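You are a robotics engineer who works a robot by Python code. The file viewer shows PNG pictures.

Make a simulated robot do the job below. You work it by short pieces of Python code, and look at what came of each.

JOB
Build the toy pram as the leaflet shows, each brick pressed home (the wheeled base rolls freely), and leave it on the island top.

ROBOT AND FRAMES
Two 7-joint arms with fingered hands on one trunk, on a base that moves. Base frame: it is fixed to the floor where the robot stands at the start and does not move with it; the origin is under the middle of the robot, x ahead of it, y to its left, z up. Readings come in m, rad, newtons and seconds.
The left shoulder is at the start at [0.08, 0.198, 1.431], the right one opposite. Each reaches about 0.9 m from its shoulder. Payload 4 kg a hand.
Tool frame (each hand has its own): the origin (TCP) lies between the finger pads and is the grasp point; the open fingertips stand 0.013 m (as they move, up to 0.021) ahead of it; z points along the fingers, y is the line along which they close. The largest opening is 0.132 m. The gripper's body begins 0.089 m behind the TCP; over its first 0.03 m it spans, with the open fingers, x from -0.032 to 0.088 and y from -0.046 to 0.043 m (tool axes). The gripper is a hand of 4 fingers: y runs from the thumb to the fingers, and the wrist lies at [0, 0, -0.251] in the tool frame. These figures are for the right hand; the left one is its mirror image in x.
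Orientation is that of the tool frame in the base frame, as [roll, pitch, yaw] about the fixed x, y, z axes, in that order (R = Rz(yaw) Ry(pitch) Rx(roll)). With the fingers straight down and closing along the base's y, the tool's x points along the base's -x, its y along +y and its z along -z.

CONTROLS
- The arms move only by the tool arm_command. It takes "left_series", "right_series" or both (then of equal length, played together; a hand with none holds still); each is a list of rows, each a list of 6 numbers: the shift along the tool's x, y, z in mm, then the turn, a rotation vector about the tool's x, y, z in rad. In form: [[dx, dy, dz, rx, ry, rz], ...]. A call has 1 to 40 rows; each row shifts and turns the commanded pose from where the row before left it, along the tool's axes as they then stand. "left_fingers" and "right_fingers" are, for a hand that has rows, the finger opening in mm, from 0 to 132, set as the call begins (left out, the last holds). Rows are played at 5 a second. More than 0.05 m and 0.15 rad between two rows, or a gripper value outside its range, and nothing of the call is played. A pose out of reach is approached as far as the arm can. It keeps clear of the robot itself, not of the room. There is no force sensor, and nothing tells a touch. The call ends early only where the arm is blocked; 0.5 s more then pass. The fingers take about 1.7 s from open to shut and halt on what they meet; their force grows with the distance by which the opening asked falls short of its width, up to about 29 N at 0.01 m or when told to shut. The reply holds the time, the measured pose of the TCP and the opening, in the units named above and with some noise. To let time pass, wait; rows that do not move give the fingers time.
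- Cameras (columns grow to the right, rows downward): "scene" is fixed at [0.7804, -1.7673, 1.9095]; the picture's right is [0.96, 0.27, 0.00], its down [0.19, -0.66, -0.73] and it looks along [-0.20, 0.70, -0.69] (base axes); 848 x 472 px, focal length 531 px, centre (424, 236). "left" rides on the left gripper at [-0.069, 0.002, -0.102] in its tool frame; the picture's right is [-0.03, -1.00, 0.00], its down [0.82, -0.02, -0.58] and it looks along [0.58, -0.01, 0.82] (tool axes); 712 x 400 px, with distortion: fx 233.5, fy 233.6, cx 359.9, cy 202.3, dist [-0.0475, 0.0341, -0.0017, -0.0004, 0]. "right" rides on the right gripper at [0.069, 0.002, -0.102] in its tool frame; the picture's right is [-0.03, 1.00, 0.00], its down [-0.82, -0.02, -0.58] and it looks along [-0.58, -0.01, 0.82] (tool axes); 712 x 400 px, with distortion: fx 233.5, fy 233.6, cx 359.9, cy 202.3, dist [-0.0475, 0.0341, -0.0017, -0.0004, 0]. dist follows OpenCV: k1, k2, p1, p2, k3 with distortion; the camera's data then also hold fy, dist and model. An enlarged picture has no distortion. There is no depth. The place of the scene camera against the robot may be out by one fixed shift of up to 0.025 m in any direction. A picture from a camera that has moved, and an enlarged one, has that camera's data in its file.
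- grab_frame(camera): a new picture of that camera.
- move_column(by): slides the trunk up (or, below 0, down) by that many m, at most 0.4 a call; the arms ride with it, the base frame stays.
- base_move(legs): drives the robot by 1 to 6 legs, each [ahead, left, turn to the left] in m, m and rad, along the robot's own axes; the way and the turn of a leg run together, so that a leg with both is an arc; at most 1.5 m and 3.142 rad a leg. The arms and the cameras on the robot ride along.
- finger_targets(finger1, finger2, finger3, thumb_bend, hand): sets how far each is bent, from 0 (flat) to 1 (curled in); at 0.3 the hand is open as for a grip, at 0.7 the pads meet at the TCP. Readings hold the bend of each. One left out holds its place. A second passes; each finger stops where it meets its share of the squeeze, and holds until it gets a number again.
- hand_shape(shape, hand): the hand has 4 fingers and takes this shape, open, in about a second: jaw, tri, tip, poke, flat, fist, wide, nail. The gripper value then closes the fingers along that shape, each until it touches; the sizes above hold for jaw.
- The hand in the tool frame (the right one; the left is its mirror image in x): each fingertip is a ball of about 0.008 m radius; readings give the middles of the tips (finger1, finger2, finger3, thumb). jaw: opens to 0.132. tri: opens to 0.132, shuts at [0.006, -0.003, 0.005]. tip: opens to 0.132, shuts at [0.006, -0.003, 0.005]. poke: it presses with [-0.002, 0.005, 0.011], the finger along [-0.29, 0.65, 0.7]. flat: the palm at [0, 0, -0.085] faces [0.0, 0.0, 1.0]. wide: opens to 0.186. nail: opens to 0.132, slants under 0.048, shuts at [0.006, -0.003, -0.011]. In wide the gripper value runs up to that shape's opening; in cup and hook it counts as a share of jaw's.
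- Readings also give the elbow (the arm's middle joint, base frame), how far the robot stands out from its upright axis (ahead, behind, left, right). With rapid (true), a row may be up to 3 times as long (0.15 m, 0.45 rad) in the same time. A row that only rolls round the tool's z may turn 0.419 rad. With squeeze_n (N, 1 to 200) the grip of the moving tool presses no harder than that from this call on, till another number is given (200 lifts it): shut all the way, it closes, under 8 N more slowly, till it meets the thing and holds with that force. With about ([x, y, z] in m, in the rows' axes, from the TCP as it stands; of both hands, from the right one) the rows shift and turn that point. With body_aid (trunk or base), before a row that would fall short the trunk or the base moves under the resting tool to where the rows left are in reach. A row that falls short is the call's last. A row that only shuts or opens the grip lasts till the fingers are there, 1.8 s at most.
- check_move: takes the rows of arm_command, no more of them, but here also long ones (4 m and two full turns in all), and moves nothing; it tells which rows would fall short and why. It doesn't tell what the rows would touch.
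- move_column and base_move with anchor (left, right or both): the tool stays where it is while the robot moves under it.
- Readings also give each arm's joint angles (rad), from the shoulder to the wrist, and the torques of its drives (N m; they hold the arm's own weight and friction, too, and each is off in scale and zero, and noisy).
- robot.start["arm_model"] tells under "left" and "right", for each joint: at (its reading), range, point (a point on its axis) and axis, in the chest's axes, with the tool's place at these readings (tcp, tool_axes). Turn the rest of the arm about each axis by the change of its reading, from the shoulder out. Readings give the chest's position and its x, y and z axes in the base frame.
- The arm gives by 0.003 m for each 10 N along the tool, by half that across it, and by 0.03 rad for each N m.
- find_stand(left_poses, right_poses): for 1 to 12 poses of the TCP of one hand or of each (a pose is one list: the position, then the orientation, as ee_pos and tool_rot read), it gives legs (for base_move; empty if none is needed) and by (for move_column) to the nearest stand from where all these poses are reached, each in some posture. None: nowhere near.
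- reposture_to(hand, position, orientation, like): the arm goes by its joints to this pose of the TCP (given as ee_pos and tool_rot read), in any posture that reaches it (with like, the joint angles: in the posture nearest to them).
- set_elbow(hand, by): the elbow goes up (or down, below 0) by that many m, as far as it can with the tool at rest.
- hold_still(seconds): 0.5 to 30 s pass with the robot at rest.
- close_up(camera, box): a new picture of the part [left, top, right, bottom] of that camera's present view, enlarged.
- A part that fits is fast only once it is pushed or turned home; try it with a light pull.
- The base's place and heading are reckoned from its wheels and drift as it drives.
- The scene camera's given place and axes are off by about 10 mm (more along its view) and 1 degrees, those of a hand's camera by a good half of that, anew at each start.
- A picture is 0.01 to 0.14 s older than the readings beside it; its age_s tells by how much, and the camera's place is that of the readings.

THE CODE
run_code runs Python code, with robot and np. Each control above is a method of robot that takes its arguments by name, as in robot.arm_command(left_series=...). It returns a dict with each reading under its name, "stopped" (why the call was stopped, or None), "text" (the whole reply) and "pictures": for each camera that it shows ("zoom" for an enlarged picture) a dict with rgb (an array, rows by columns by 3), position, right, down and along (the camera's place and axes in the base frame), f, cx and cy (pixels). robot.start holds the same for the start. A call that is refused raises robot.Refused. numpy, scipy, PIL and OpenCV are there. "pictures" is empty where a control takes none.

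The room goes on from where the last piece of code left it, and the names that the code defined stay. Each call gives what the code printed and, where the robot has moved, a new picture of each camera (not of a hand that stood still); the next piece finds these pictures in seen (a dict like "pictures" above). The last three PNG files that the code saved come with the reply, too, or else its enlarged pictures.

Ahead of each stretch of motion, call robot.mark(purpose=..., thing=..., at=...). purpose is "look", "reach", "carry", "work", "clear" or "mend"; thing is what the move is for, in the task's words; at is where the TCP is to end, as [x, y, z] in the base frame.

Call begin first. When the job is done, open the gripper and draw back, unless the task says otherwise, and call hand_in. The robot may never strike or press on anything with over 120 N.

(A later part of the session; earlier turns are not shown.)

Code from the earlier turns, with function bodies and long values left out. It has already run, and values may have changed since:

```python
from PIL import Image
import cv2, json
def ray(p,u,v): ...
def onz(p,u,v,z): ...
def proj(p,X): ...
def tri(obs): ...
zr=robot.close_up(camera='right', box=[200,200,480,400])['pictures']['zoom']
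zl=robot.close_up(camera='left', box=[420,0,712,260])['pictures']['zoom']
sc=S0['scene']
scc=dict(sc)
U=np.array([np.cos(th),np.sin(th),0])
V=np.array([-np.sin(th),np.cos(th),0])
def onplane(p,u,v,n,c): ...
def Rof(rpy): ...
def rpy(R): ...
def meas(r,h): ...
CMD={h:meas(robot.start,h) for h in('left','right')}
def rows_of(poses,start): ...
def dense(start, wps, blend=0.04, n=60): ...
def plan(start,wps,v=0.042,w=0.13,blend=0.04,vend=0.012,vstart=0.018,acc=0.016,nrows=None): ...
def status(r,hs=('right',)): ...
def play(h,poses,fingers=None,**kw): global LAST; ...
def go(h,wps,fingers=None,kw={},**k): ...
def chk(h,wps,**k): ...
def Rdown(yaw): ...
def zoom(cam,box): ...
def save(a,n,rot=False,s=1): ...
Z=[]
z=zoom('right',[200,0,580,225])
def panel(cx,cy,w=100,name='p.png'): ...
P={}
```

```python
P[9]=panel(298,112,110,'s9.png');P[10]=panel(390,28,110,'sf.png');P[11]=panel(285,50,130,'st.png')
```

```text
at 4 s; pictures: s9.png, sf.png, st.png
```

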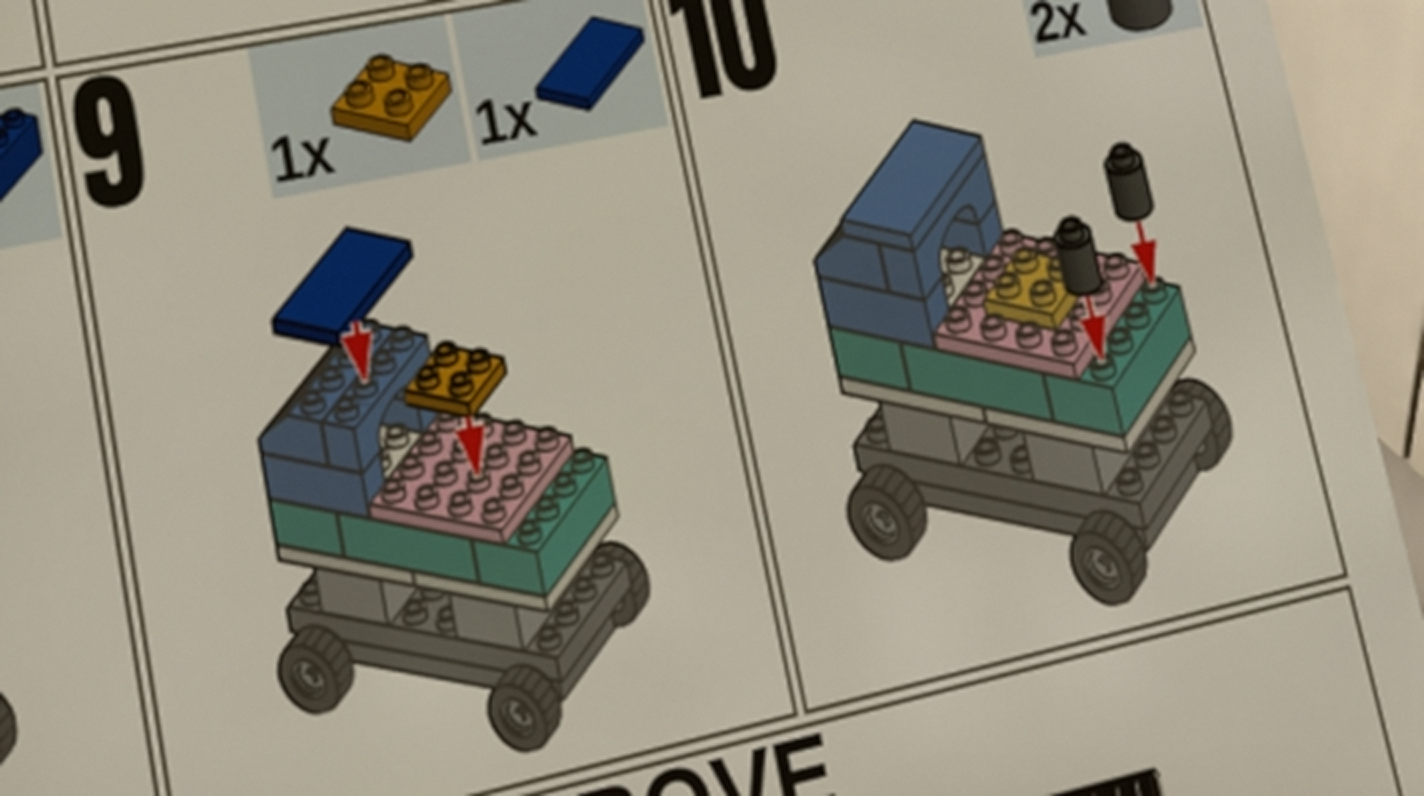

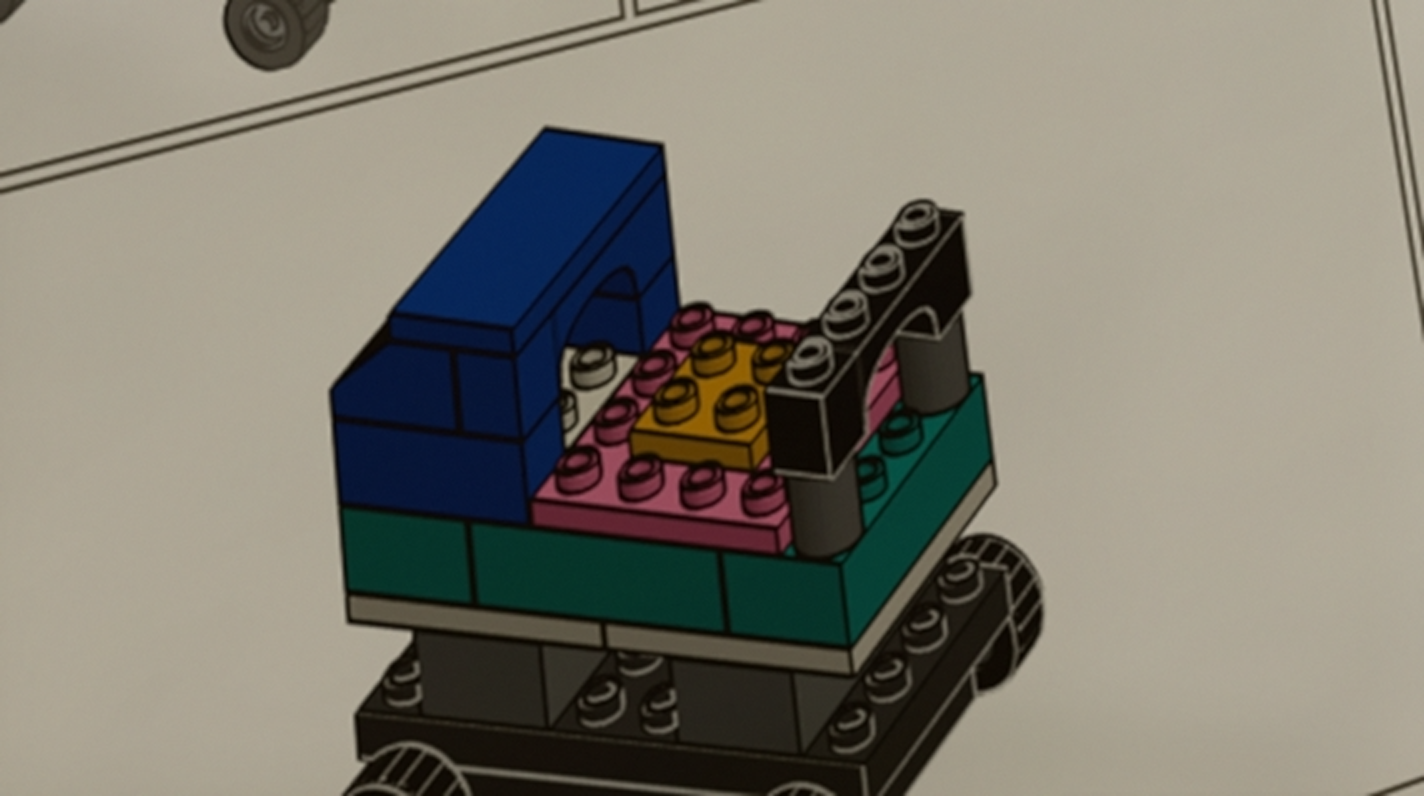

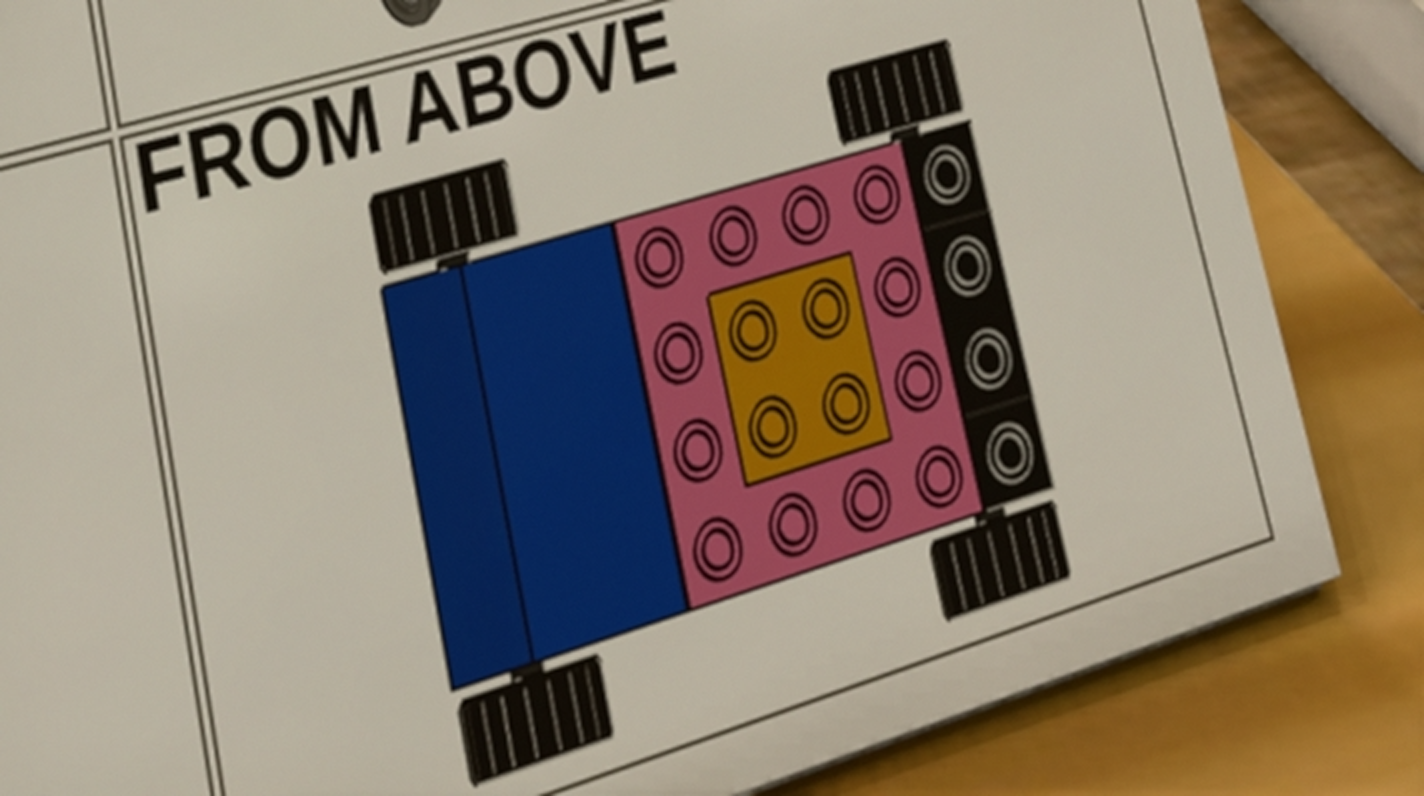

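```python
SZ=[zoom('scene',b) for b in ([430,112,570,190],[390,150,530,228],[460,150,600,228],[430,175,570,253])]
for i in range(3):save(SZ[i],f'sz{i}.png',s=2)
rs=[robot.grab_frame(camera='right') for i in range(12)]
print(rs[0].keys()); print(rs[0]['text'])
Pp=np.array([r['pictures']['right']['position'] for r in rs]);print(Pp.mean(0),Pp.std(0))
Pp=np.array([r['pictures']['right']['along'] for r in rs]);print(Pp.mean(0),Pp.std(0))
if 'right_ee_pos' in rs[0]:
    Pp=np.array([r['right_ee_pos'] for r in rs]);print(Pp.mean(0),Pp.std(0),CMD['right'][0])
import os,time; print(os.cpu_count())
```

```text
dict_keys(['stopped', 'text', 'taken', 'pictures'])
taken
[ 0.0271 -0.6781  1.2304] [1.04083409e-17 2.22044605e-16 2.22044605e-16]
[ 0.7525 -0.6069 -0.2559] [1.11022302e-16 1.11022302e-16 0.00000000e+00]
2
at 4 s; pictures: sz0.png, sz1.png, sz2.png
```

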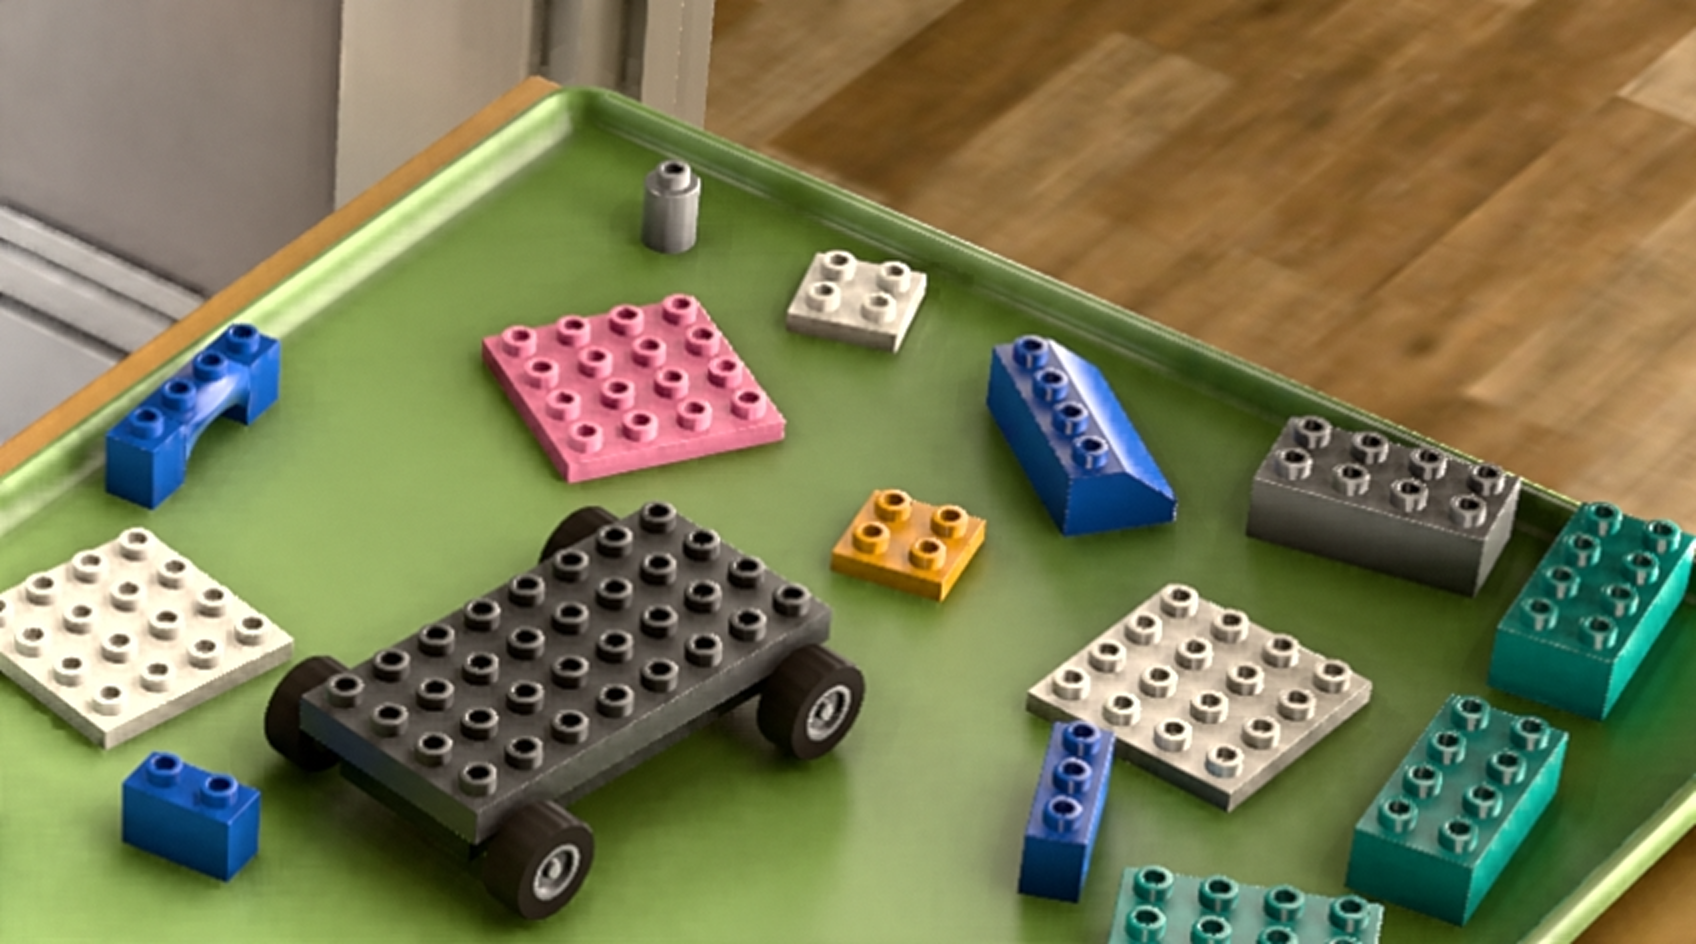

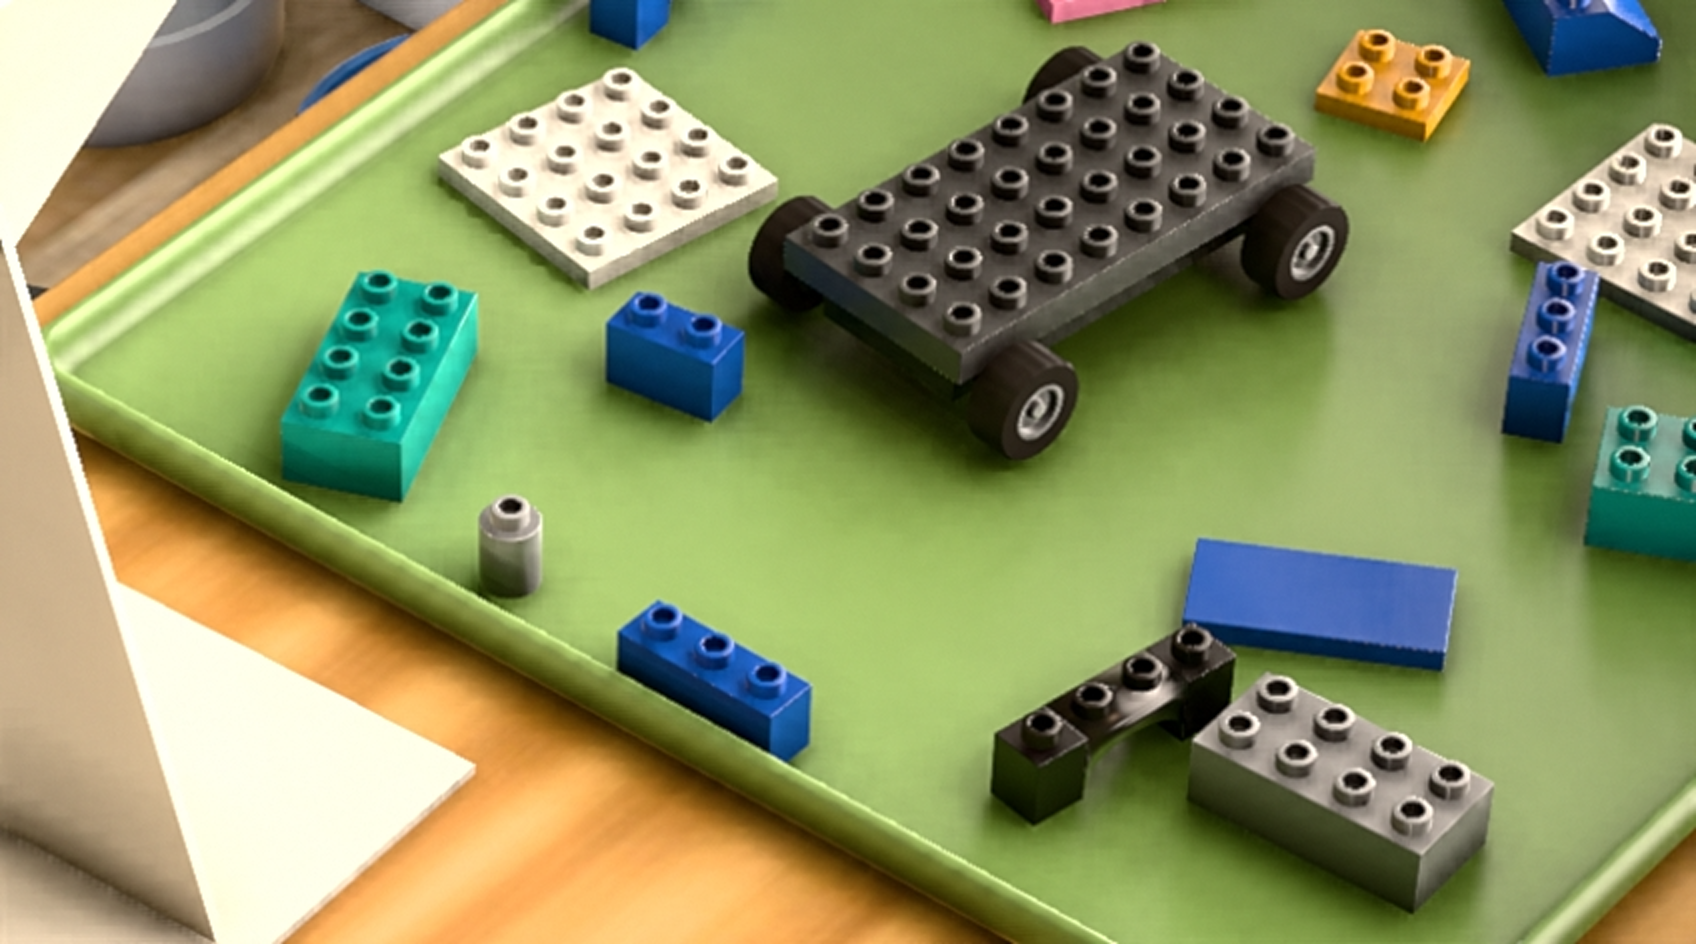

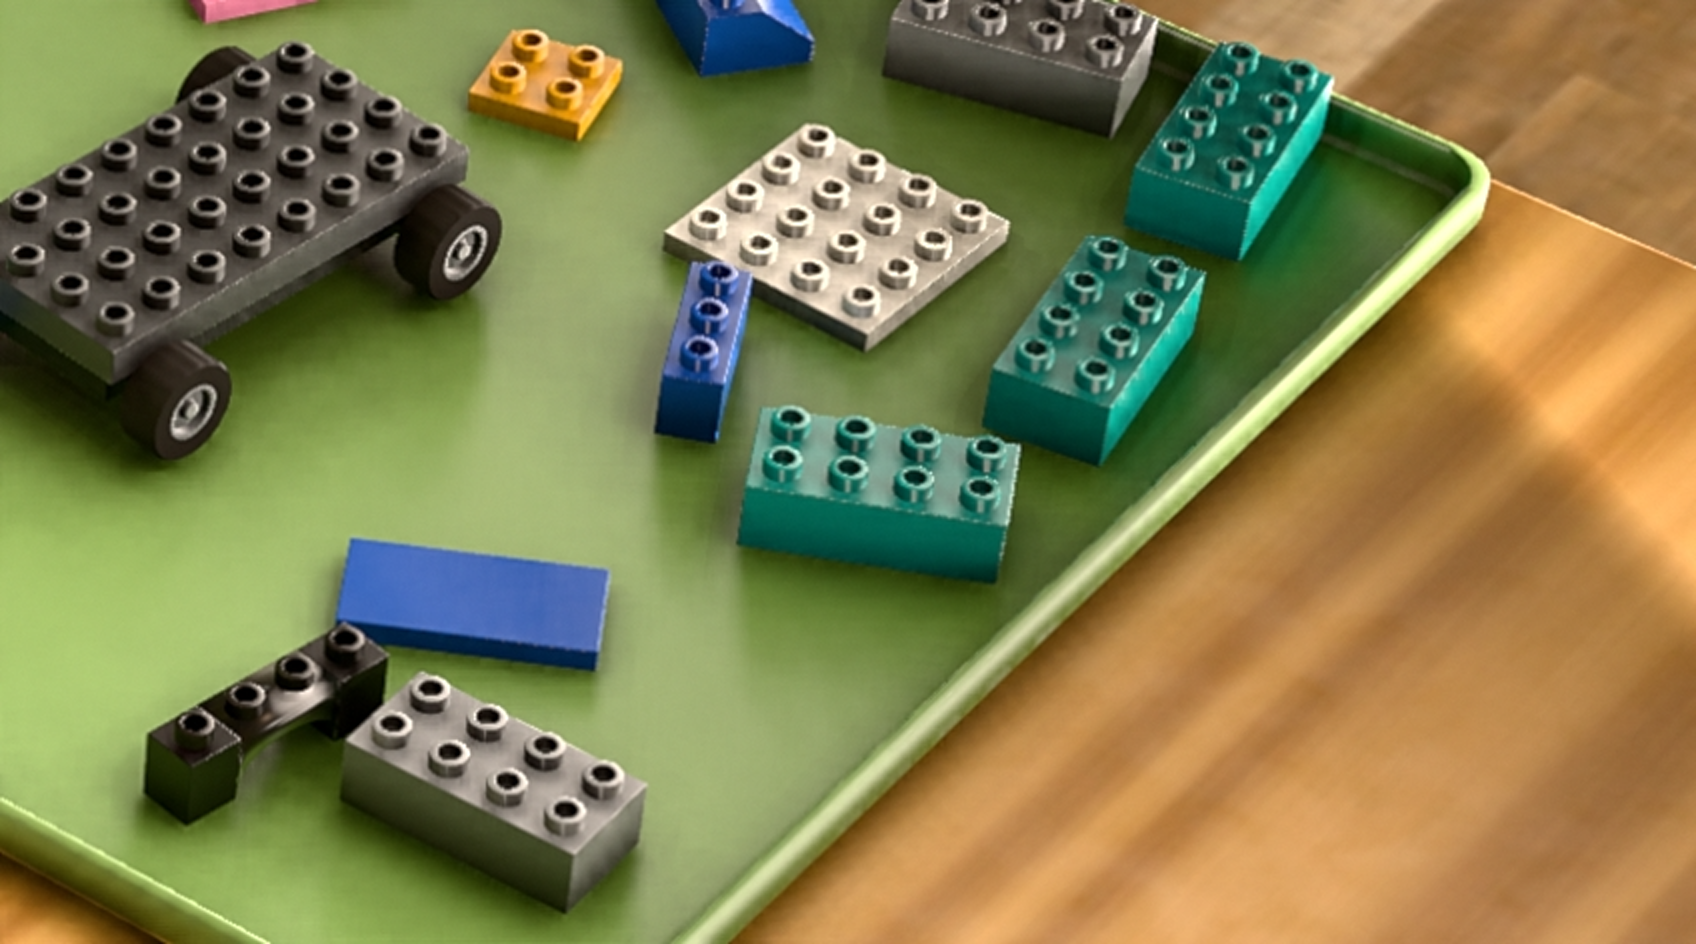

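```python
lib=r'''
import numpy as np, cv2
from scipy.spatial.transform import Rotation as Rot
from scipy.optimize import least_squares
from scipy.ndimage import map_coordinates
D=dict(p=0.016,hb=0.0192,hp=0.0064,sr=0.0048,si=0.003,sh=0.004,gap=0.0001,hbase=0.0096,zbase=0.03,lip=0.0035)
def T_(p=(0,0,0),R=None,yaw=None):
    T=np.eye(4);T[:3,3]=p
    if yaw is not None:R=Rot.from_euler('z',yaw).as_matrix()
    if R is not None:T[:3,:3]=R
    return T
def inv(T):
    I=np.eye(4);I[:3,:3]=T[:3,:3].T;I[:3,3]=-T[:3,:3].T@T[:3,3];return I
def ap(T,X): return np.asarray(X)@T[:3,:3].T+T[:3,3]
def exp6(x): return T_(x[:3],Rot.from_rotvec(x[3:6]).as_matrix())
def log6(T): return np.r_[T[:3,3],Rot.from_matrix(T[:3,:3]).as_rotvec()]
def yawof(T): return float(np.arctan2(T[1,0],T[0,0]))
def wrap(a,per=2*np.pi): return (a+per/2)%per-per/2
def camT(p):
    M=np.array([p['right'],p['down'],p['along']],float).T;u,s,vt=np.linalg.svd(M);return T_(p['position'],u@vt)
def projc(p,c):
    x=c[:,0]/c[:,2]; y=c[:,1]/c[:,2]
    if p.get('dist') is not None and np.any(p.get('dist')):
        k1,k2,p1,p2,k3=p['dist']; r2=x*x+y*y; f=1+k1*r2+k2*r2*r2+k3*r2**3
        x,y=x*f+2*p1*x*y+p2*(r2+2*x*x), y*f+p1*(r2+2*y*y)+2*p2*x*y
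    return np.stack([x*p['f']+p['cx'],y*p.get('fy',p['f'])+p['cy']],1)
KIND=dict(b24=(4,2,'hb'),p44=(4,4,'hp'),p22=(2,2,'hp'),b13=(3,1,'hb'),b12=(2,1,'hb'),arch=(4,1,'hb'),slope=(4,2,'hb'),tile=(4,2,'hp'),round=(1,1,'hb'),base=(8,4,'hbase'))
def size(k):
    nx,ny,h=KIND[k];return nx*D['p']-2*D['gap'],ny*D['p']-2*D['gap'],D[h]
def studs(k):
    nx,ny,h=KIND[k]
    if k=='tile':return np.zeros((0,3))
    S=np.array([[(i-(nx-1)/2)*D['p'],(j-(ny-1)/2)*D['p'],D[h]+D['sh']] for i in range(nx) for j in range(ny)])
    return S[S[:,1]>0] if k=='slope' else S     # the slope falls toward -y
def boxp(lo,hi):
    return np.array([[1,0,0,hi[0]],[-1,0,0,-lo[0]],[0,1,0,hi[1]],[0,-1,0,-lo[1]],[0,0,1,hi[2]],[0,0,-1,-lo[2]]],float),(np.array(lo)+np.array(hi))/2,np.linalg.norm(np.array(hi)-np.array(lo))/2
def cylp(x,y,z0,z1,r,n=12):
    a=np.arange(n)*2*np.pi/n;r=r*np.cos(np.pi/n)
    return np.r_[np.c_[np.cos(a),np.sin(a),0*a,r+x*np.cos(a)+y*np.sin(a)],[[0,0,1,z1],[0,0,-1,-z0]]],np.array([x,y,(z0+z1)/2]),np.hypot(r*1.05,(z1-z0)/2)
def prims(k):
    L,W,H=size(k);a,b=L/2,W/2;p=D['p']
    if k=='round':P=[cylp(0,0,0,H,a,24)]
    elif k=='arch':P=[boxp([-a,-b,0],[-p,b,H]),boxp([p,-b,0],[a,b,H]),boxp([-a,-b,H-0.004],[a,b,H])]
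    else:P=[boxp([-a,-b,0],[a,b,H])]
    if k=='slope':
        n=np.array([0,-(H-D['lip']),b]);n/=np.linalg.norm(n);P=[(np.r_[P[0][0],[[*n,n[2]*H]]],P[0][1],P[0][2])]
    for s in studs(k):P.append(cylp(s[0],s[1],H-0.001,s[2],D['sr']))
    if k=='base':
        zc=0.014-D['zbase']+H
        for sx in(-1,1):
            for sy in(-1,1):
                q,c,r=cylp(sx*0.048,zc,min(sy*0.034,sy*0.048),max(sy*0.034,sy*0.048),0.0145,16);P.append((q[:,[0,2,1,3]],c[[0,2,1]],r))
    return P
def samples(k,cam,step=0.0015,nc=16):
    # points, tangents and kinds (0 body edge, 1 stud rim, 2 stud bore, 3 stud side, 4 stud foot, 5 bottom edge)
    L,W,H=size(k);a,b=L/2,W/2;p=D['p'];X=[];Tn=[];K=[]
    def seg(A,B,kk=0,n=None):
        A=np.array(A,float);B=np.array(B,float);l=np.linalg.norm(B-A);n=n or max(2,int(l/step))
        t=(np.arange(n)+0.5)/n;X.append(A+t[:,None]*(B-A));Tn.append(np.tile((B-A)/l,(n,1)));K.append(np.full(n,kk))
    def circ(x,y,z,r,kk,n=nc):
        t=(np.arange(n)+0.5)*2*np.pi/n;X.append(np.c_[x+r*np.cos(t),y+r*np.sin(t),z+0*t]);Tn.append(np.c_[-np.sin(t),np.cos(t),0*t]);K.append(np.full(n,kk))
    def sil(x,y,z0,z1,r,kk,n):
        an=np.arctan2(cam[1]-y,cam[0]-x);da=np.arccos(min(1,r/max(1e-6,np.hypot(cam[1]-y,cam[0]-x))))
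        for s in(-1,1):
            q=(x+r*np.cos(an+s*da),y+r*np.sin(an+s*da));seg([*q,z0],[*q,z1],kk,n)
    if k=='round':
        circ(0,0,H,a,0,36);circ(0,0,0,a,5,36);sil(0,0,0,H,a,0,14)
    else:
        if k=='slope':prof=[(-b,0),(b,0),(b,H),(0,H),(-b,D['lip'])]
        else:prof=[(-b,0),(b,0),(b,H),(-b,H)]
        for i,(y,z) in enumerate(prof):
            y2,z2=prof[(i+1)%len(prof)]
            for s in(-1,1):seg([s*a,y,z],[s*a,y2,z2],5 if z==z2==0 else 0)
            if k=='arch' and z==0:
                seg([-a,y,z],[-p,y,z],5);seg([p,y,z],[a,y,z],5)
            else:seg([-a,y,z],[a,y,z],5 if z==0 else 0)
    for s in studs(k):
        circ(*s,D['sr'],1);circ(*s,D['si'],2);sil(s[0],s[1],H,s[2],D['sr'],3,2);circ(s[0],s[1],H,D['sr'],4)
    return np.concatenate(X),np.concatenate(Tn),np.concatenate(K)
def visible(X,c,objs,spheres=None):
    vis=np.ones(len(X),bool);d=c-X;ln=np.linalg.norm(d,axis=1);d=d/ln[:,None]
    for k,T in objs:
        Ti=inv(T);x=ap(Ti,X);e=d@Ti[:3,:3].T
        for pl,cc,r in prims(k):
            w=cc-x;t=(w*e).sum(1);idx=np.nonzero(vis&((w*w).sum(1)-t*t<r*r)&(t>-r))[0]
            if not len(idx):continue
            den=e[idx]@pl[:,:3].T;num=pl[:,3]-0.00004-x[idx]@pl[:,:3].T
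            den=np.where(np.abs(den)<1e-9,1e-9,den);tt=num/den
            t0=np.where(den<0,tt,-1e9).max(1);t1=np.where(den>0,tt,1e9).min(1)
            vis[idx[(t1>np.maximum(t0,0)+1e-5)&(t0<ln[idx])]]=False
    if spheres is not None:
        for s in spheres:
            w=s[:3]-X;t=(w*d).sum(1);vis&=~(((w*w).sum(1)-t*t<s[3]**2)&(t>-s[3]*0.3)&(t<ln))
    return vis
def prep(p,sig=1.0):
    key='_f%.1f'%sig
    if key not in p:p[key]=cv2.GaussianBlur(np.log(p['rgb'].astype(np.float32)+25),(0,0),sig)
    return p[key]
def search(p,uv,tn,W,sig=1.0):
    I=prep(p,sig);nr=np.c_[-tn[:,1],tn[:,0]];st=max(0.5,W/12);s=np.arange(-W-st,W+st*1.01,st);prof=0
    for o in(-1.5,0,1.5):
        q=uv[:,None,:]+s[None,:,None]*nr[:,None,:]+o*sig*tn[:,None,:]
        prof=prof+cv2.remap(I,q[...,0].astype(np.float32),q[...,1].astype(np.float32),cv2.INTER_LINEAR,borderMode=cv2.BORDER_REPLICATE)/3
    g=np.linalg.norm(prof[:,2:]-prof[:,:-2],axis=2)/(2*st);s=s[1:-1]
    pk=np.zeros(g.shape,bool);pk[:,1:-1]=(g[:,1:-1]>=g[:,:-2])&(g[:,1:-1]>g[:,2:])
    sc=np.where(pk,np.sqrt(g)*np.exp(-0.5*(s/(0.6*W))**2),0);j=np.clip(sc.argmax(1),1,len(s)-2);i=np.arange(len(j))
    a,b,c=g[i,j-1],g[i,j],g[i,j+1];dn=a-2*b+c;off=s[j]+st*np.clip(0.5*(a-c)/np.where(np.abs(dn)<1e-9,-1e-9,dn),-1,1)
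    w=np.where(sc.max(1)>0,np.clip((b*sig-0.012)/0.06,0,1),0)
    return uv+off[:,None]*nr,nr,w
def edges(p,Tc,k,T,others=(),spheres=None):
    # visible samples of the part k at T (same frame as the camera's pose Tc)
    X,Tn,K=samples(k,ap(inv(T),Tc[:3,3]));M=inv(Tc)@T;c=ap(M,X);ok=c[:,2]>0.02
    X,Tn,K,c=X[ok],Tn[ok],K[ok],c[ok]
    uv=projc(p,c);h,w=p['rgb'].shape[:2];ok=(uv[:,0]>4)&(uv[:,0]<w-5)&(uv[:,1]>4)&(uv[:,1]<h-5)&(np.abs(c[:,0])<1.8*c[:,2])
    X,Tn,K=X[ok],Tn[ok],K[ok]
    if len(X):
        ok=visible(ap(T,X),Tc[:3,3],[(k,T)]+list(others),spheres);X,Tn,K=X[ok],Tn[ok],K[ok]
    return X,Tn,K
def match(p,M,X,Tn,Wm):
    c=ap(M,X);uv=projc(p,c);tn=projc(p,ap(M,X+1e-4*Tn))-uv;tn/=np.linalg.norm(tn,axis=1)[:,None]+1e-12
    ppm=p['f']/np.median(c[:,2]);W=max(2.0,Wm*ppm)
    q,nr,w=search(p,uv,tn,W,1.0 if W<8 else 2.0);return q,nr,w,ppm
def fit(views,parts,T0,dof=(0,1,5),Ws=(0.003,0.002,0.001,0.0006,0.0005),others=(),spheres=None,prior=None,kw=(1,1,1,0.5,0.3,0.5)):
    # views: (picture, camera pose); parts: (kind, pose in the group's frame); the group's pose is fitted
    T=T0.copy();dof=list(dof);kw=np.array(kw,float)
    for it,Wm in enumerate(Ws):
        if it in(0,2):
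            E=[]
            for p,Tc in views:
                for i,(k,Tl) in enumerate(parts):
                    X,Tn,K=edges(p,Tc,k,T@Tl,[(k2,T@T2) for j,(k2,T2) in enumerate(parts) if j!=i]+list(others),spheres)
                    if len(X):E.append((p,Tc,ap(Tl,X),Tn@Tl[:3,:3].T,K))
        if not E:return T,dict(n=0)
        for rep in range(2):
            J=[];r=[];ww=[]
            for p,Tc,X,Tn,K in E:
                M=inv(Tc)@T;q,nr,w,ppm=match(p,M,X,Tn,Wm);uv=projc(p,ap(M,X));j=[]
                for d in dof:
                    x=np.zeros(6);x[d]=1e-5;j.append(((projc(p,ap(M@exp6(x),X))-uv)*nr).sum(1)/1e-5/ppm)
                J.append(np.array(j).T);r.append(((q-uv)*nr).sum(1)/ppm);ww.append(w*kw[K]*min(1,ppm/4000)**2)
            J=np.concatenate(J);r=np.concatenate(r);ww=np.concatenate(ww);x=np.zeros(len(dof));cs=max(Wm*0.35,0.00015)
            ww=ww/max(ww.max(),1e-9)
            Pm=np.eye(len(dof))*1e-9;e0=np.zeros(len(dof))
            if prior is not None:Pm=np.diag((0.0006/np.array(prior,float)[dof])**2);e0=log6(inv(T)@T0)[dof]
            for _ in range(6):
                w=ww/(1+((r-J@x)/cs)**2);A=J.T@(J*w[:,None])+Pm;x=np.linalg.solve(A,J.T@(w*r)+Pm@e0)
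            y=np.zeros(6);y[dof]=x;T=T@exp6(y)
    e=r-J@x
    return T,dict(n=len(r),inl=round(float(((np.abs(e)<0.0003)&(ww>0.02)).mean()),2),mad=round(float(np.median(np.abs(e[ww>0.02])))*1000,3) if (ww>0.02).any() else 9)
def overlay(p,Tc,objs,s=2,spheres=None,col=(255,0,0),img=None):
    a=cv2.resize((255*(p['rgb']/255.)**0.75).astype(np.uint8),None,fx=s,fy=s,interpolation=cv2.INTER_CUBIC) if img is None else img
    for i,(k,T) in enumerate(objs):
        X,Tn,K=edges(p,Tc,k,T,[o for j,o in enumerate(objs) if j!=i],spheres)
        if not len(X):continue
        for u,v in (projc(p,ap(inv(Tc)@T,X))+0.5)*s-0.5:cv2.circle(a,(int(round(u*8)),int(round(v*8))),7,col,-1,cv2.LINE_AA,3)
    return a
'''
open('/workdir/bl.py','w').write(lib);exec(lib)
KD=dict(round1='round',round2='round',w22='p22',orange='p22',pink='p44',w44a='p44',w44b='p44',barch='arch',karch='arch',slope='slope',grey1='b24',grey2='b24',teal1='b24',teal2='b24',teal3='b24',teal4='b24',b12='b12',b13a='b13',b13b='b13',tile='tile',base='base')
CL=dict(round1=(0,[(673,170)]),w22=(0,[(823,292),(879,303),(895,272),(838,261)]),pink=(0,[(586,433),(748,402),(679,305),(519,337)]),barch=(0,[(147,417),(241,334)]),
slope=(0,[(1090,446),(1031,349)]),grey1=(0,[(1293,460),(1468,508),(1486,475),(1311,428)]),teal1=(0,[(1599,627),(1662,531),(1602,514),(1539,610)]),orange=(0,[(871,535),(928,552),(950,517),(892,500)]),
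w44b=(0,[(1224,757),(1333,672),(1179,596),(1071,682)]),base=(0,[(478,777),(792,597),(658,514),(344,689)]),b12=(0,[(164,765),(218,786)]),b13a=(0,[(1062,809),(1082,734)]),teal2=(0,[(1458,833),(1531,729),(1470,708),(1396,811)]),
w44a=(1,[(592,236),(735,166),(619,79),(478,149)]),teal4=(1,[(381,410),(439,295),(379,284),(320,398)]),round2=(1,[(511,507)]),b13b=(1,[(662,618),(766,677)]),tile=(1,[(1184,621),(1445,652),(1457,570),(1198,539)]),
karch=(1,[(1041,724),(1191,639)]),grey2=(1,[(1239,725),(1412,813),(1450,776),(1277,688)]),teal3=(2,[(782,460),(980,492),(987,449),(790,418)]))
ZT=0.885
TS=camT(scc)
def withT(p,T):
    q=dict(p);q['position']=T[:3,3];q['right'],q['down'],q['along']=T[:3,:3].T;return q
W={}
for n,(i,pts) in CL.items():
    k=KD[n];z0=ZT+(D['zbase']-D['hbase'] if k=='base' else 0);zt=z0+size(k)[2]+(0 if k=='tile' else D['sh'])
    Q=np.array([onz(withT(SZ[i],TS),u/2-.25,v/2-.25,zt) for u,v in pts]);c=Q.mean(0)
    yw=np.arctan2(*(Q[1]-Q[0])[[1,0]]) if len(Q)>1 else 0
    T=T_([c[0],c[1],z0],yaw=yw)
    if k=='slope':T=T@T_([0,-0.008,0])
    W[n]=T
    print(n,c[:2].round(3),round(c@U,3),round(c@V,3),round(np.degrees(yw),1),[round(np.linalg.norm(Q[j]-Q[j-1])*1000,1) for j in range(1,len(Q))])
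for i in (0,1):save(overlay(SZ[i],TS,[(KD[n],W[n]) for n in W]),f'o{i}.png')
```

```text
round1 [ 0.525 -0.237] 0.575 0.027 0.0 []
w22 [ 0.585 -0.26 ] 0.639 0.033 -4.4 [np.float64(16.4), np.float64(17.3), np.float64(16.8)]
pink [ 0.531 -0.322] 0.619 -0.045 34.1 [np.float64(48.9), np.float64(51.3), np.float64(49.5)]
barch [ 0.418 -0.377] 0.543 -0.147 72.3 [np.float64(49.3)]
slope [ 0.65  -0.322] 0.726 0.008 118.0 [np.float64(48.6)]
grey1 [ 0.742 -0.332] 0.811 0.041 -11.5 [np.float64(49.3), np.float64(17.3), np.float64(49.5)]
teal1 [ 0.802 -0.364] 0.88 0.039 76.0 [np.float64(50.5), np.float64(16.7), np.float64(50.7)]
orange [ 0.619 -0.376] 0.722 -0.054 -12.7 [np.float64(16.6), np.float64(18.2), np.float64(17.0)]
w44b [ 0.705 -0.423] 0.82 -0.057 63.3 [np.float64(50.7), np.float64(49.8), np.float64(51.7)]
base [ 0.546 -0.487] 0.707 -0.186 57.7 [np.float64(117.1), np.float64(49.6), np.float64(117.4)]
b12 [ 0.462 -0.555] 0.663 -0.285 -17.3 [np.float64(16.3)]
b13a [ 0.679 -0.491] 0.828 -0.13 89.7 [np.float64(33.1)]
teal2 [ 0.776 -0.463] 0.902 -0.061 74.8 [np.float64(51.3), np.float64(16.9), np.float64(51.3)]
w44a [ 0.423 -0.476] 0.593 -0.232 54.8 [np.float64(49.9), np.float64(50.2), np.float64(50.4)]
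teal4 [ 0.392 -0.588] 0.617 -0.346 88.8 [np.float64(50.3), np.float64(16.2), np.float64(50.0)]
round2 [ 0.442 -0.642] 0.685 -0.372 0.0 []
b13b [ 0.503 -0.681] 0.758 -0.378 -26.3 [np.float64(33.0)]
tile [ 0.639 -0.601] 0.842 -0.245 5.2 [np.float64(64.2), np.float64(32.4), np.float64(64.7)]
karch [ 0.599 -0.667] 0.837 -0.322 55.2 [np.float64(49.8)]
grey2 [ 0.656 -0.677] 0.892 -0.305 -24.1 [np.float64(49.3), np.float64(16.9), np.float64(49.6)]
teal3 [ 0.73  -0.539] 0.895 -0.148 0.8 [np.float64(49.2), np.float64(17.8), np.float64(49.3)]
at 4 s; pictures: o0.png, o1.png
```

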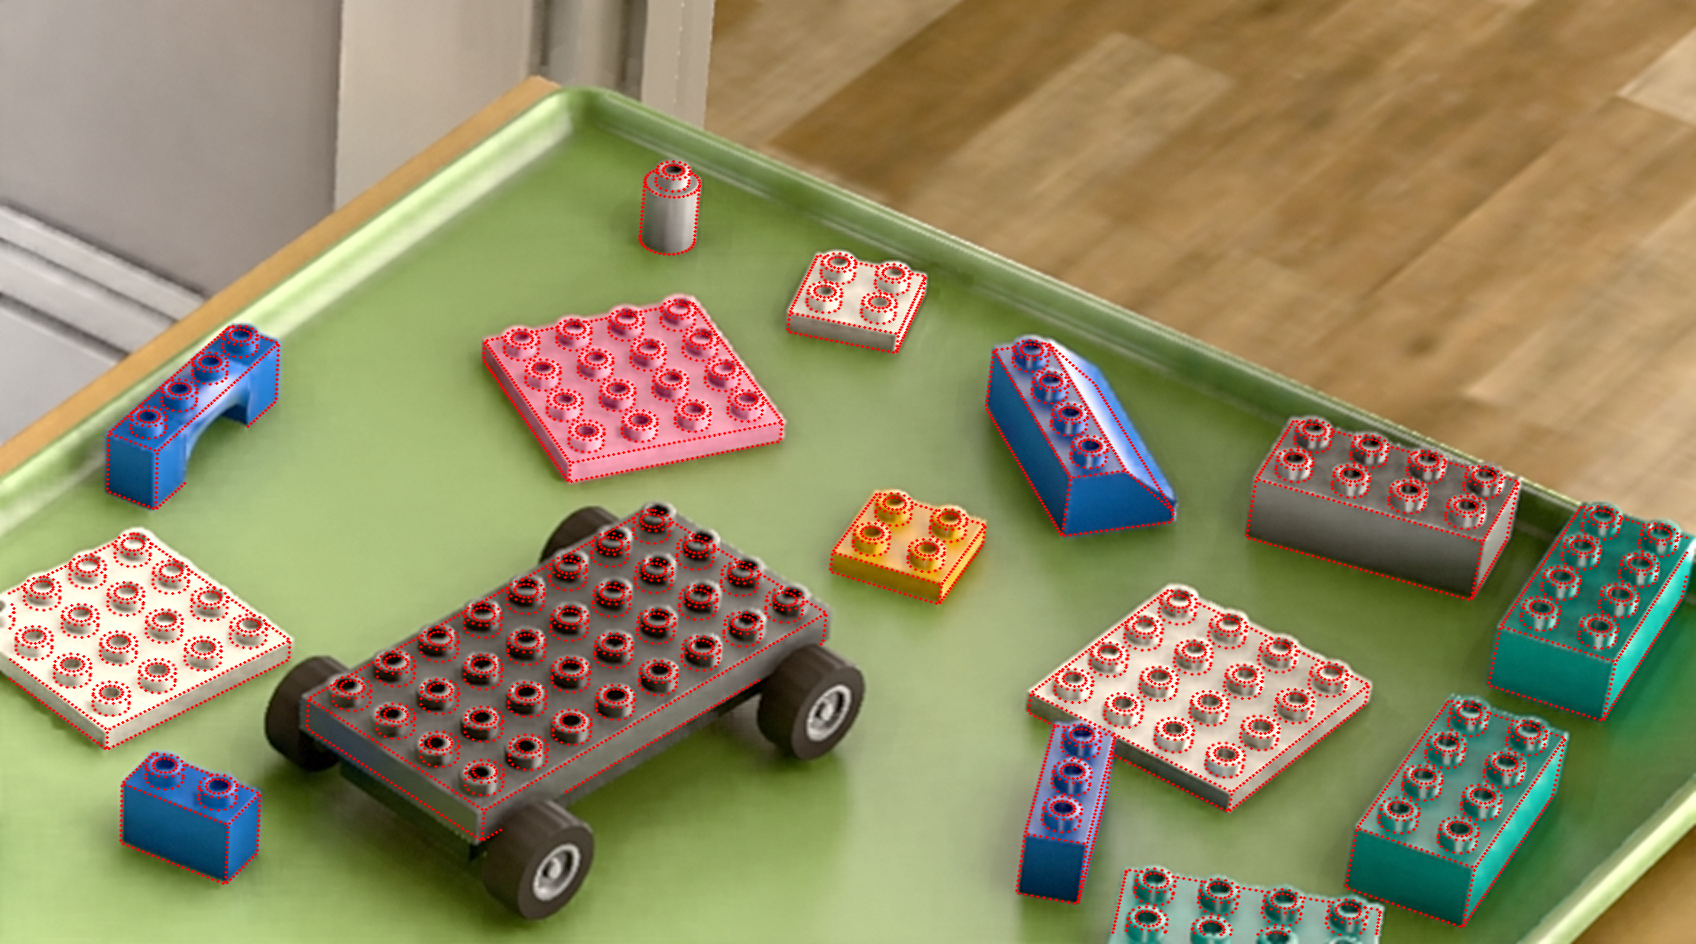

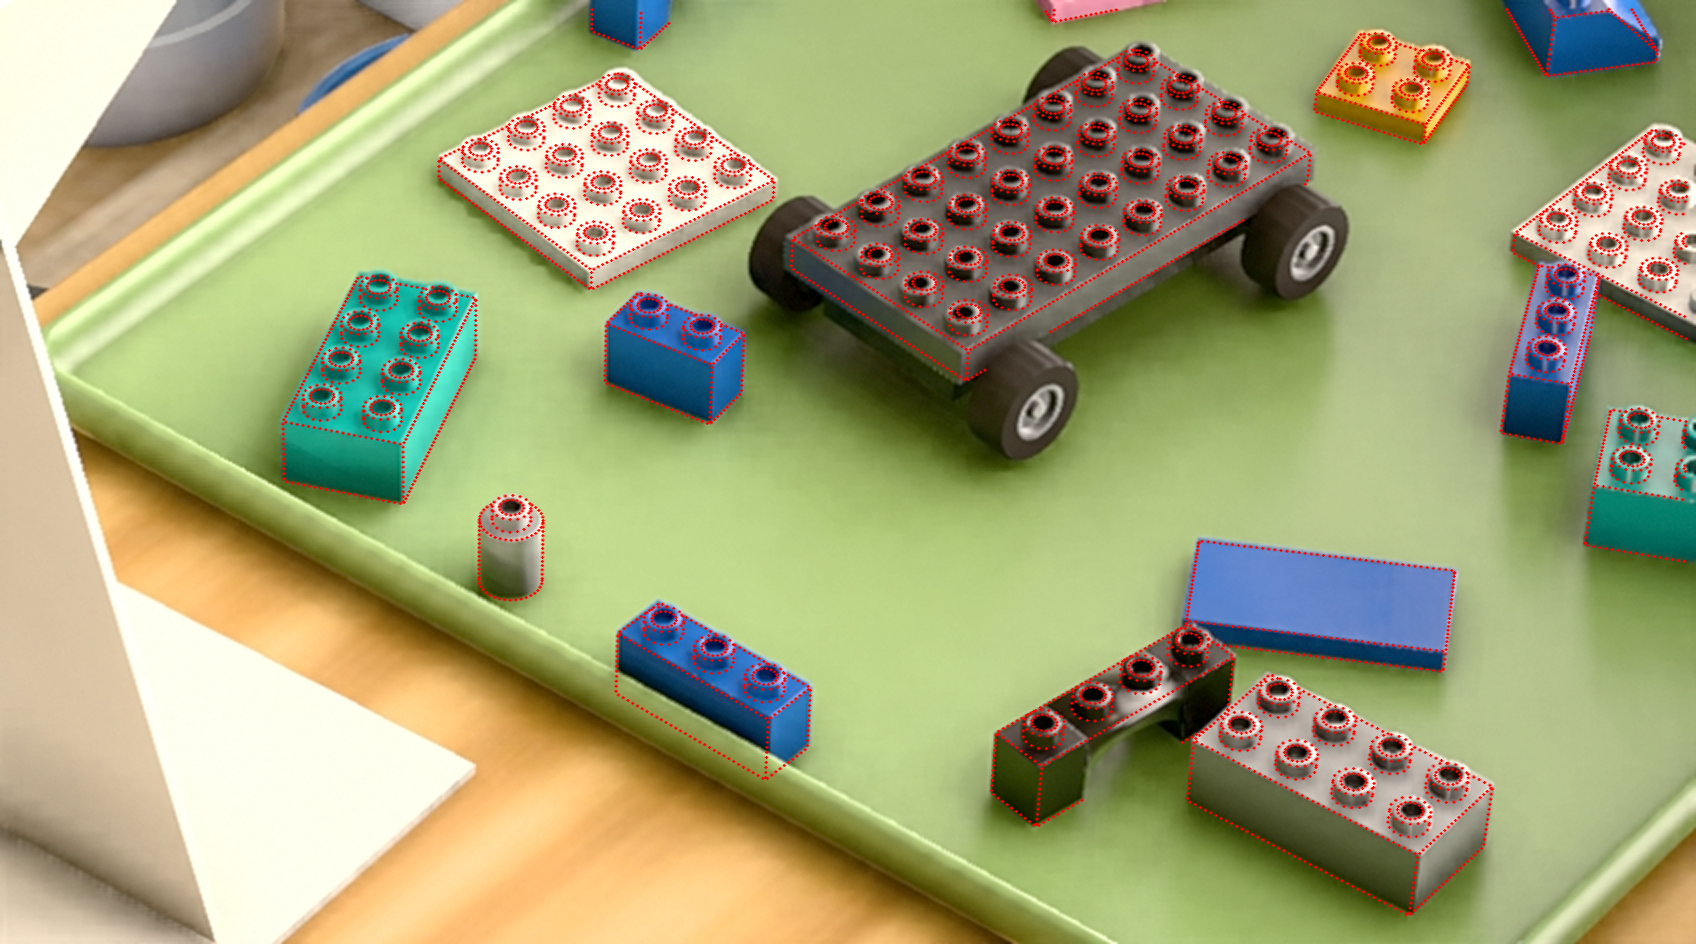

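```python
lib2=r'''
def bundle(views,W,KD,camf,x0,sig,Ws=(0.002,0.001,0.0006),free=None,zfun=None,kw=(1,1,1,0.5,0.3,0.5),verbose=True):
    # views: list of (picture, tag); camf(x,tag)-> camera pose; zfun(x,name)-> height offset; parts move in x, y, yaw
    names=[n for n in W if free is None or n in free];x=np.array(x0,float);nx=len(x);kw=np.array(kw);W={n:T.copy() for n,T in W.items()}
    def pose(n,x):
        T=W[n].copy()
        if zfun:T[2,3]=zfun(x,n)
        return T
    for Wm in Ws:
        E=[]
        for vi,(p,tag) in enumerate(views):
            Tc=camf(x,tag)
            for n in names:
                if p.get('only') and n not in p['only']:continue
                near=[(KD[m],pose(m,x)) for m in W if m!=n and np.linalg.norm(W[m][:2,3]-W[n][:2,3])<0.13]
                X,Tn,K=edges(p,Tc,KD[n],pose(n,x),near,p.get('sph'))
                if len(X)>15:E.append((vi,n,X,Tn,K))
        for rep in range(2):
            N=nx+3*len(names);Js=[];rs=[];ws=[];vs=[]
            cams={vi:[inv(camf(x+(np.eye(nx)[j]*1e-5 if j>=0 else 0),tag)) for j in range(-1,nx)] for vi,(p,tag) in enumerate(views)}
            for vi,n,X,Tn,K in E:
                p=views[vi][0];T=pose(n,x);M=cams[vi][0]@T;q,nr,w,ppm=match(p,M,X,Tn,Wm);uv=projc(p,ap(M,X));J=np.zeros((len(X),N))
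                for j in range(nx):J[:,j]=((projc(p,ap(cams[vi][j+1]@pose(n,x+np.eye(nx)[j]*1e-5),X))-uv)*nr).sum(1)/1e-5
                for j,d in enumerate((0,1,5)):J[:,nx+3*names.index(n)+j]=((projc(p,ap(M@exp6(np.eye(6)[d]*1e-5),X))-uv)*nr).sum(1)/1e-5
                Js.append(J/ppm);rs.append(((q-uv)*nr).sum(1)/ppm);ws.append(w*kw[K]*min(1,ppm/3000)**2);vs.append(np.full(len(X),vi))
            J=np.concatenate(Js);r=np.concatenate(rs);ww=np.concatenate(ws);vs=np.concatenate(vs);d=np.zeros(N);cs=max(Wm*.35,0.00015)
            Pm=np.diag(np.r_[(0.001/np.array(sig))**2,np.tile([1e-2,1e-2,1e-5],len(names))]);e0=np.r_[-x,np.zeros(N-nx)]
            for _ in range(5):
                w=ww/(1+((r-J@d)/cs)**2);A=J.T@(J*w[:,None])+Pm;d=np.linalg.solve(A,J.T@(w*r)+Pm@e0)
            x=x+d[:nx]
            for i,n in enumerate(names):
                e=d[nx+3*i:nx+3*i+3];W[n]=W[n]@exp6([e[0],e[1],0,0,0,e[2]])
        e=r-J@d
        if verbose:print('W',Wm,'mad mm',[round(float(np.median(np.abs(e[(vs==v)&(ww>0.01)])))*1000,3) if ((vs==v)&(ww>0.01)).any() else None for v in range(len(views))])
    return x,{n:pose(n,x) for n in W},np.sqrt(np.diag(np.linalg.inv(A))[:nx])*0.001
'''
open('/workdir/bl.py','a').write(lib2);exec(lib2)
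# scene alone: scale from the stud pitch; the camera turns/shifts about the tray centre
Cc=np.array([0.6,-0.46,0.885]);TS0=TS.copy()
def camS(x,tag): return T_(Cc)@exp6([0,0,0,x[0],x[1],0])@T_(-Cc)@TS0@T_([0,0,x[2]])
t0=time.time()
x,W1,sd=bundle([(p,0) for p in SZ],W,KD,camS,[0,0,0],[0.03,0.03,0.1],Ws=(0.002,0.0015,0.001,0.0007))
print(x,sd,time.time()-t0)
TS=camS(x,0);print(TS[:3,3],sc['position'],Rot.from_matrix(TS[:3,:3]@camT(sc)[:3,:3].T).as_rotvec())
objs=[(KD[n],W1[n]) for n in W1]
save(overlay(zr,camT(zr),objs),'o0.png');save(overlay(zl,camT(zl),objs),'o1.png')
zk=zoom('right',[540,0,712,130]);save(overlay(zk,camT(zk),objs),'o2.png')
```

```text
W 0.002 mad mm [0.374, 0.338, 0.354, 0.264]
W 0.0015 mad mm [0.295, 0.283, 0.291, 0.238]
W 0.001 mad mm [0.266, 0.253, 0.266, 0.225]
W 0.0007 mad mm [0.269, 0.25, 0.267, 0.223]
[-0.02463852  0.00833841  0.02510305] [0.00161792 0.00168742 0.00153661] 2.1045281887054443
[ 0.76394275 -1.80657092  1.92438183] [ 0.7804 -1.7673  1.9095] [-2.46385204e-02  8.33841010e-03 -1.72136505e-18]
at 4 s; pictures: o0.png, o1.png, o2.png
```

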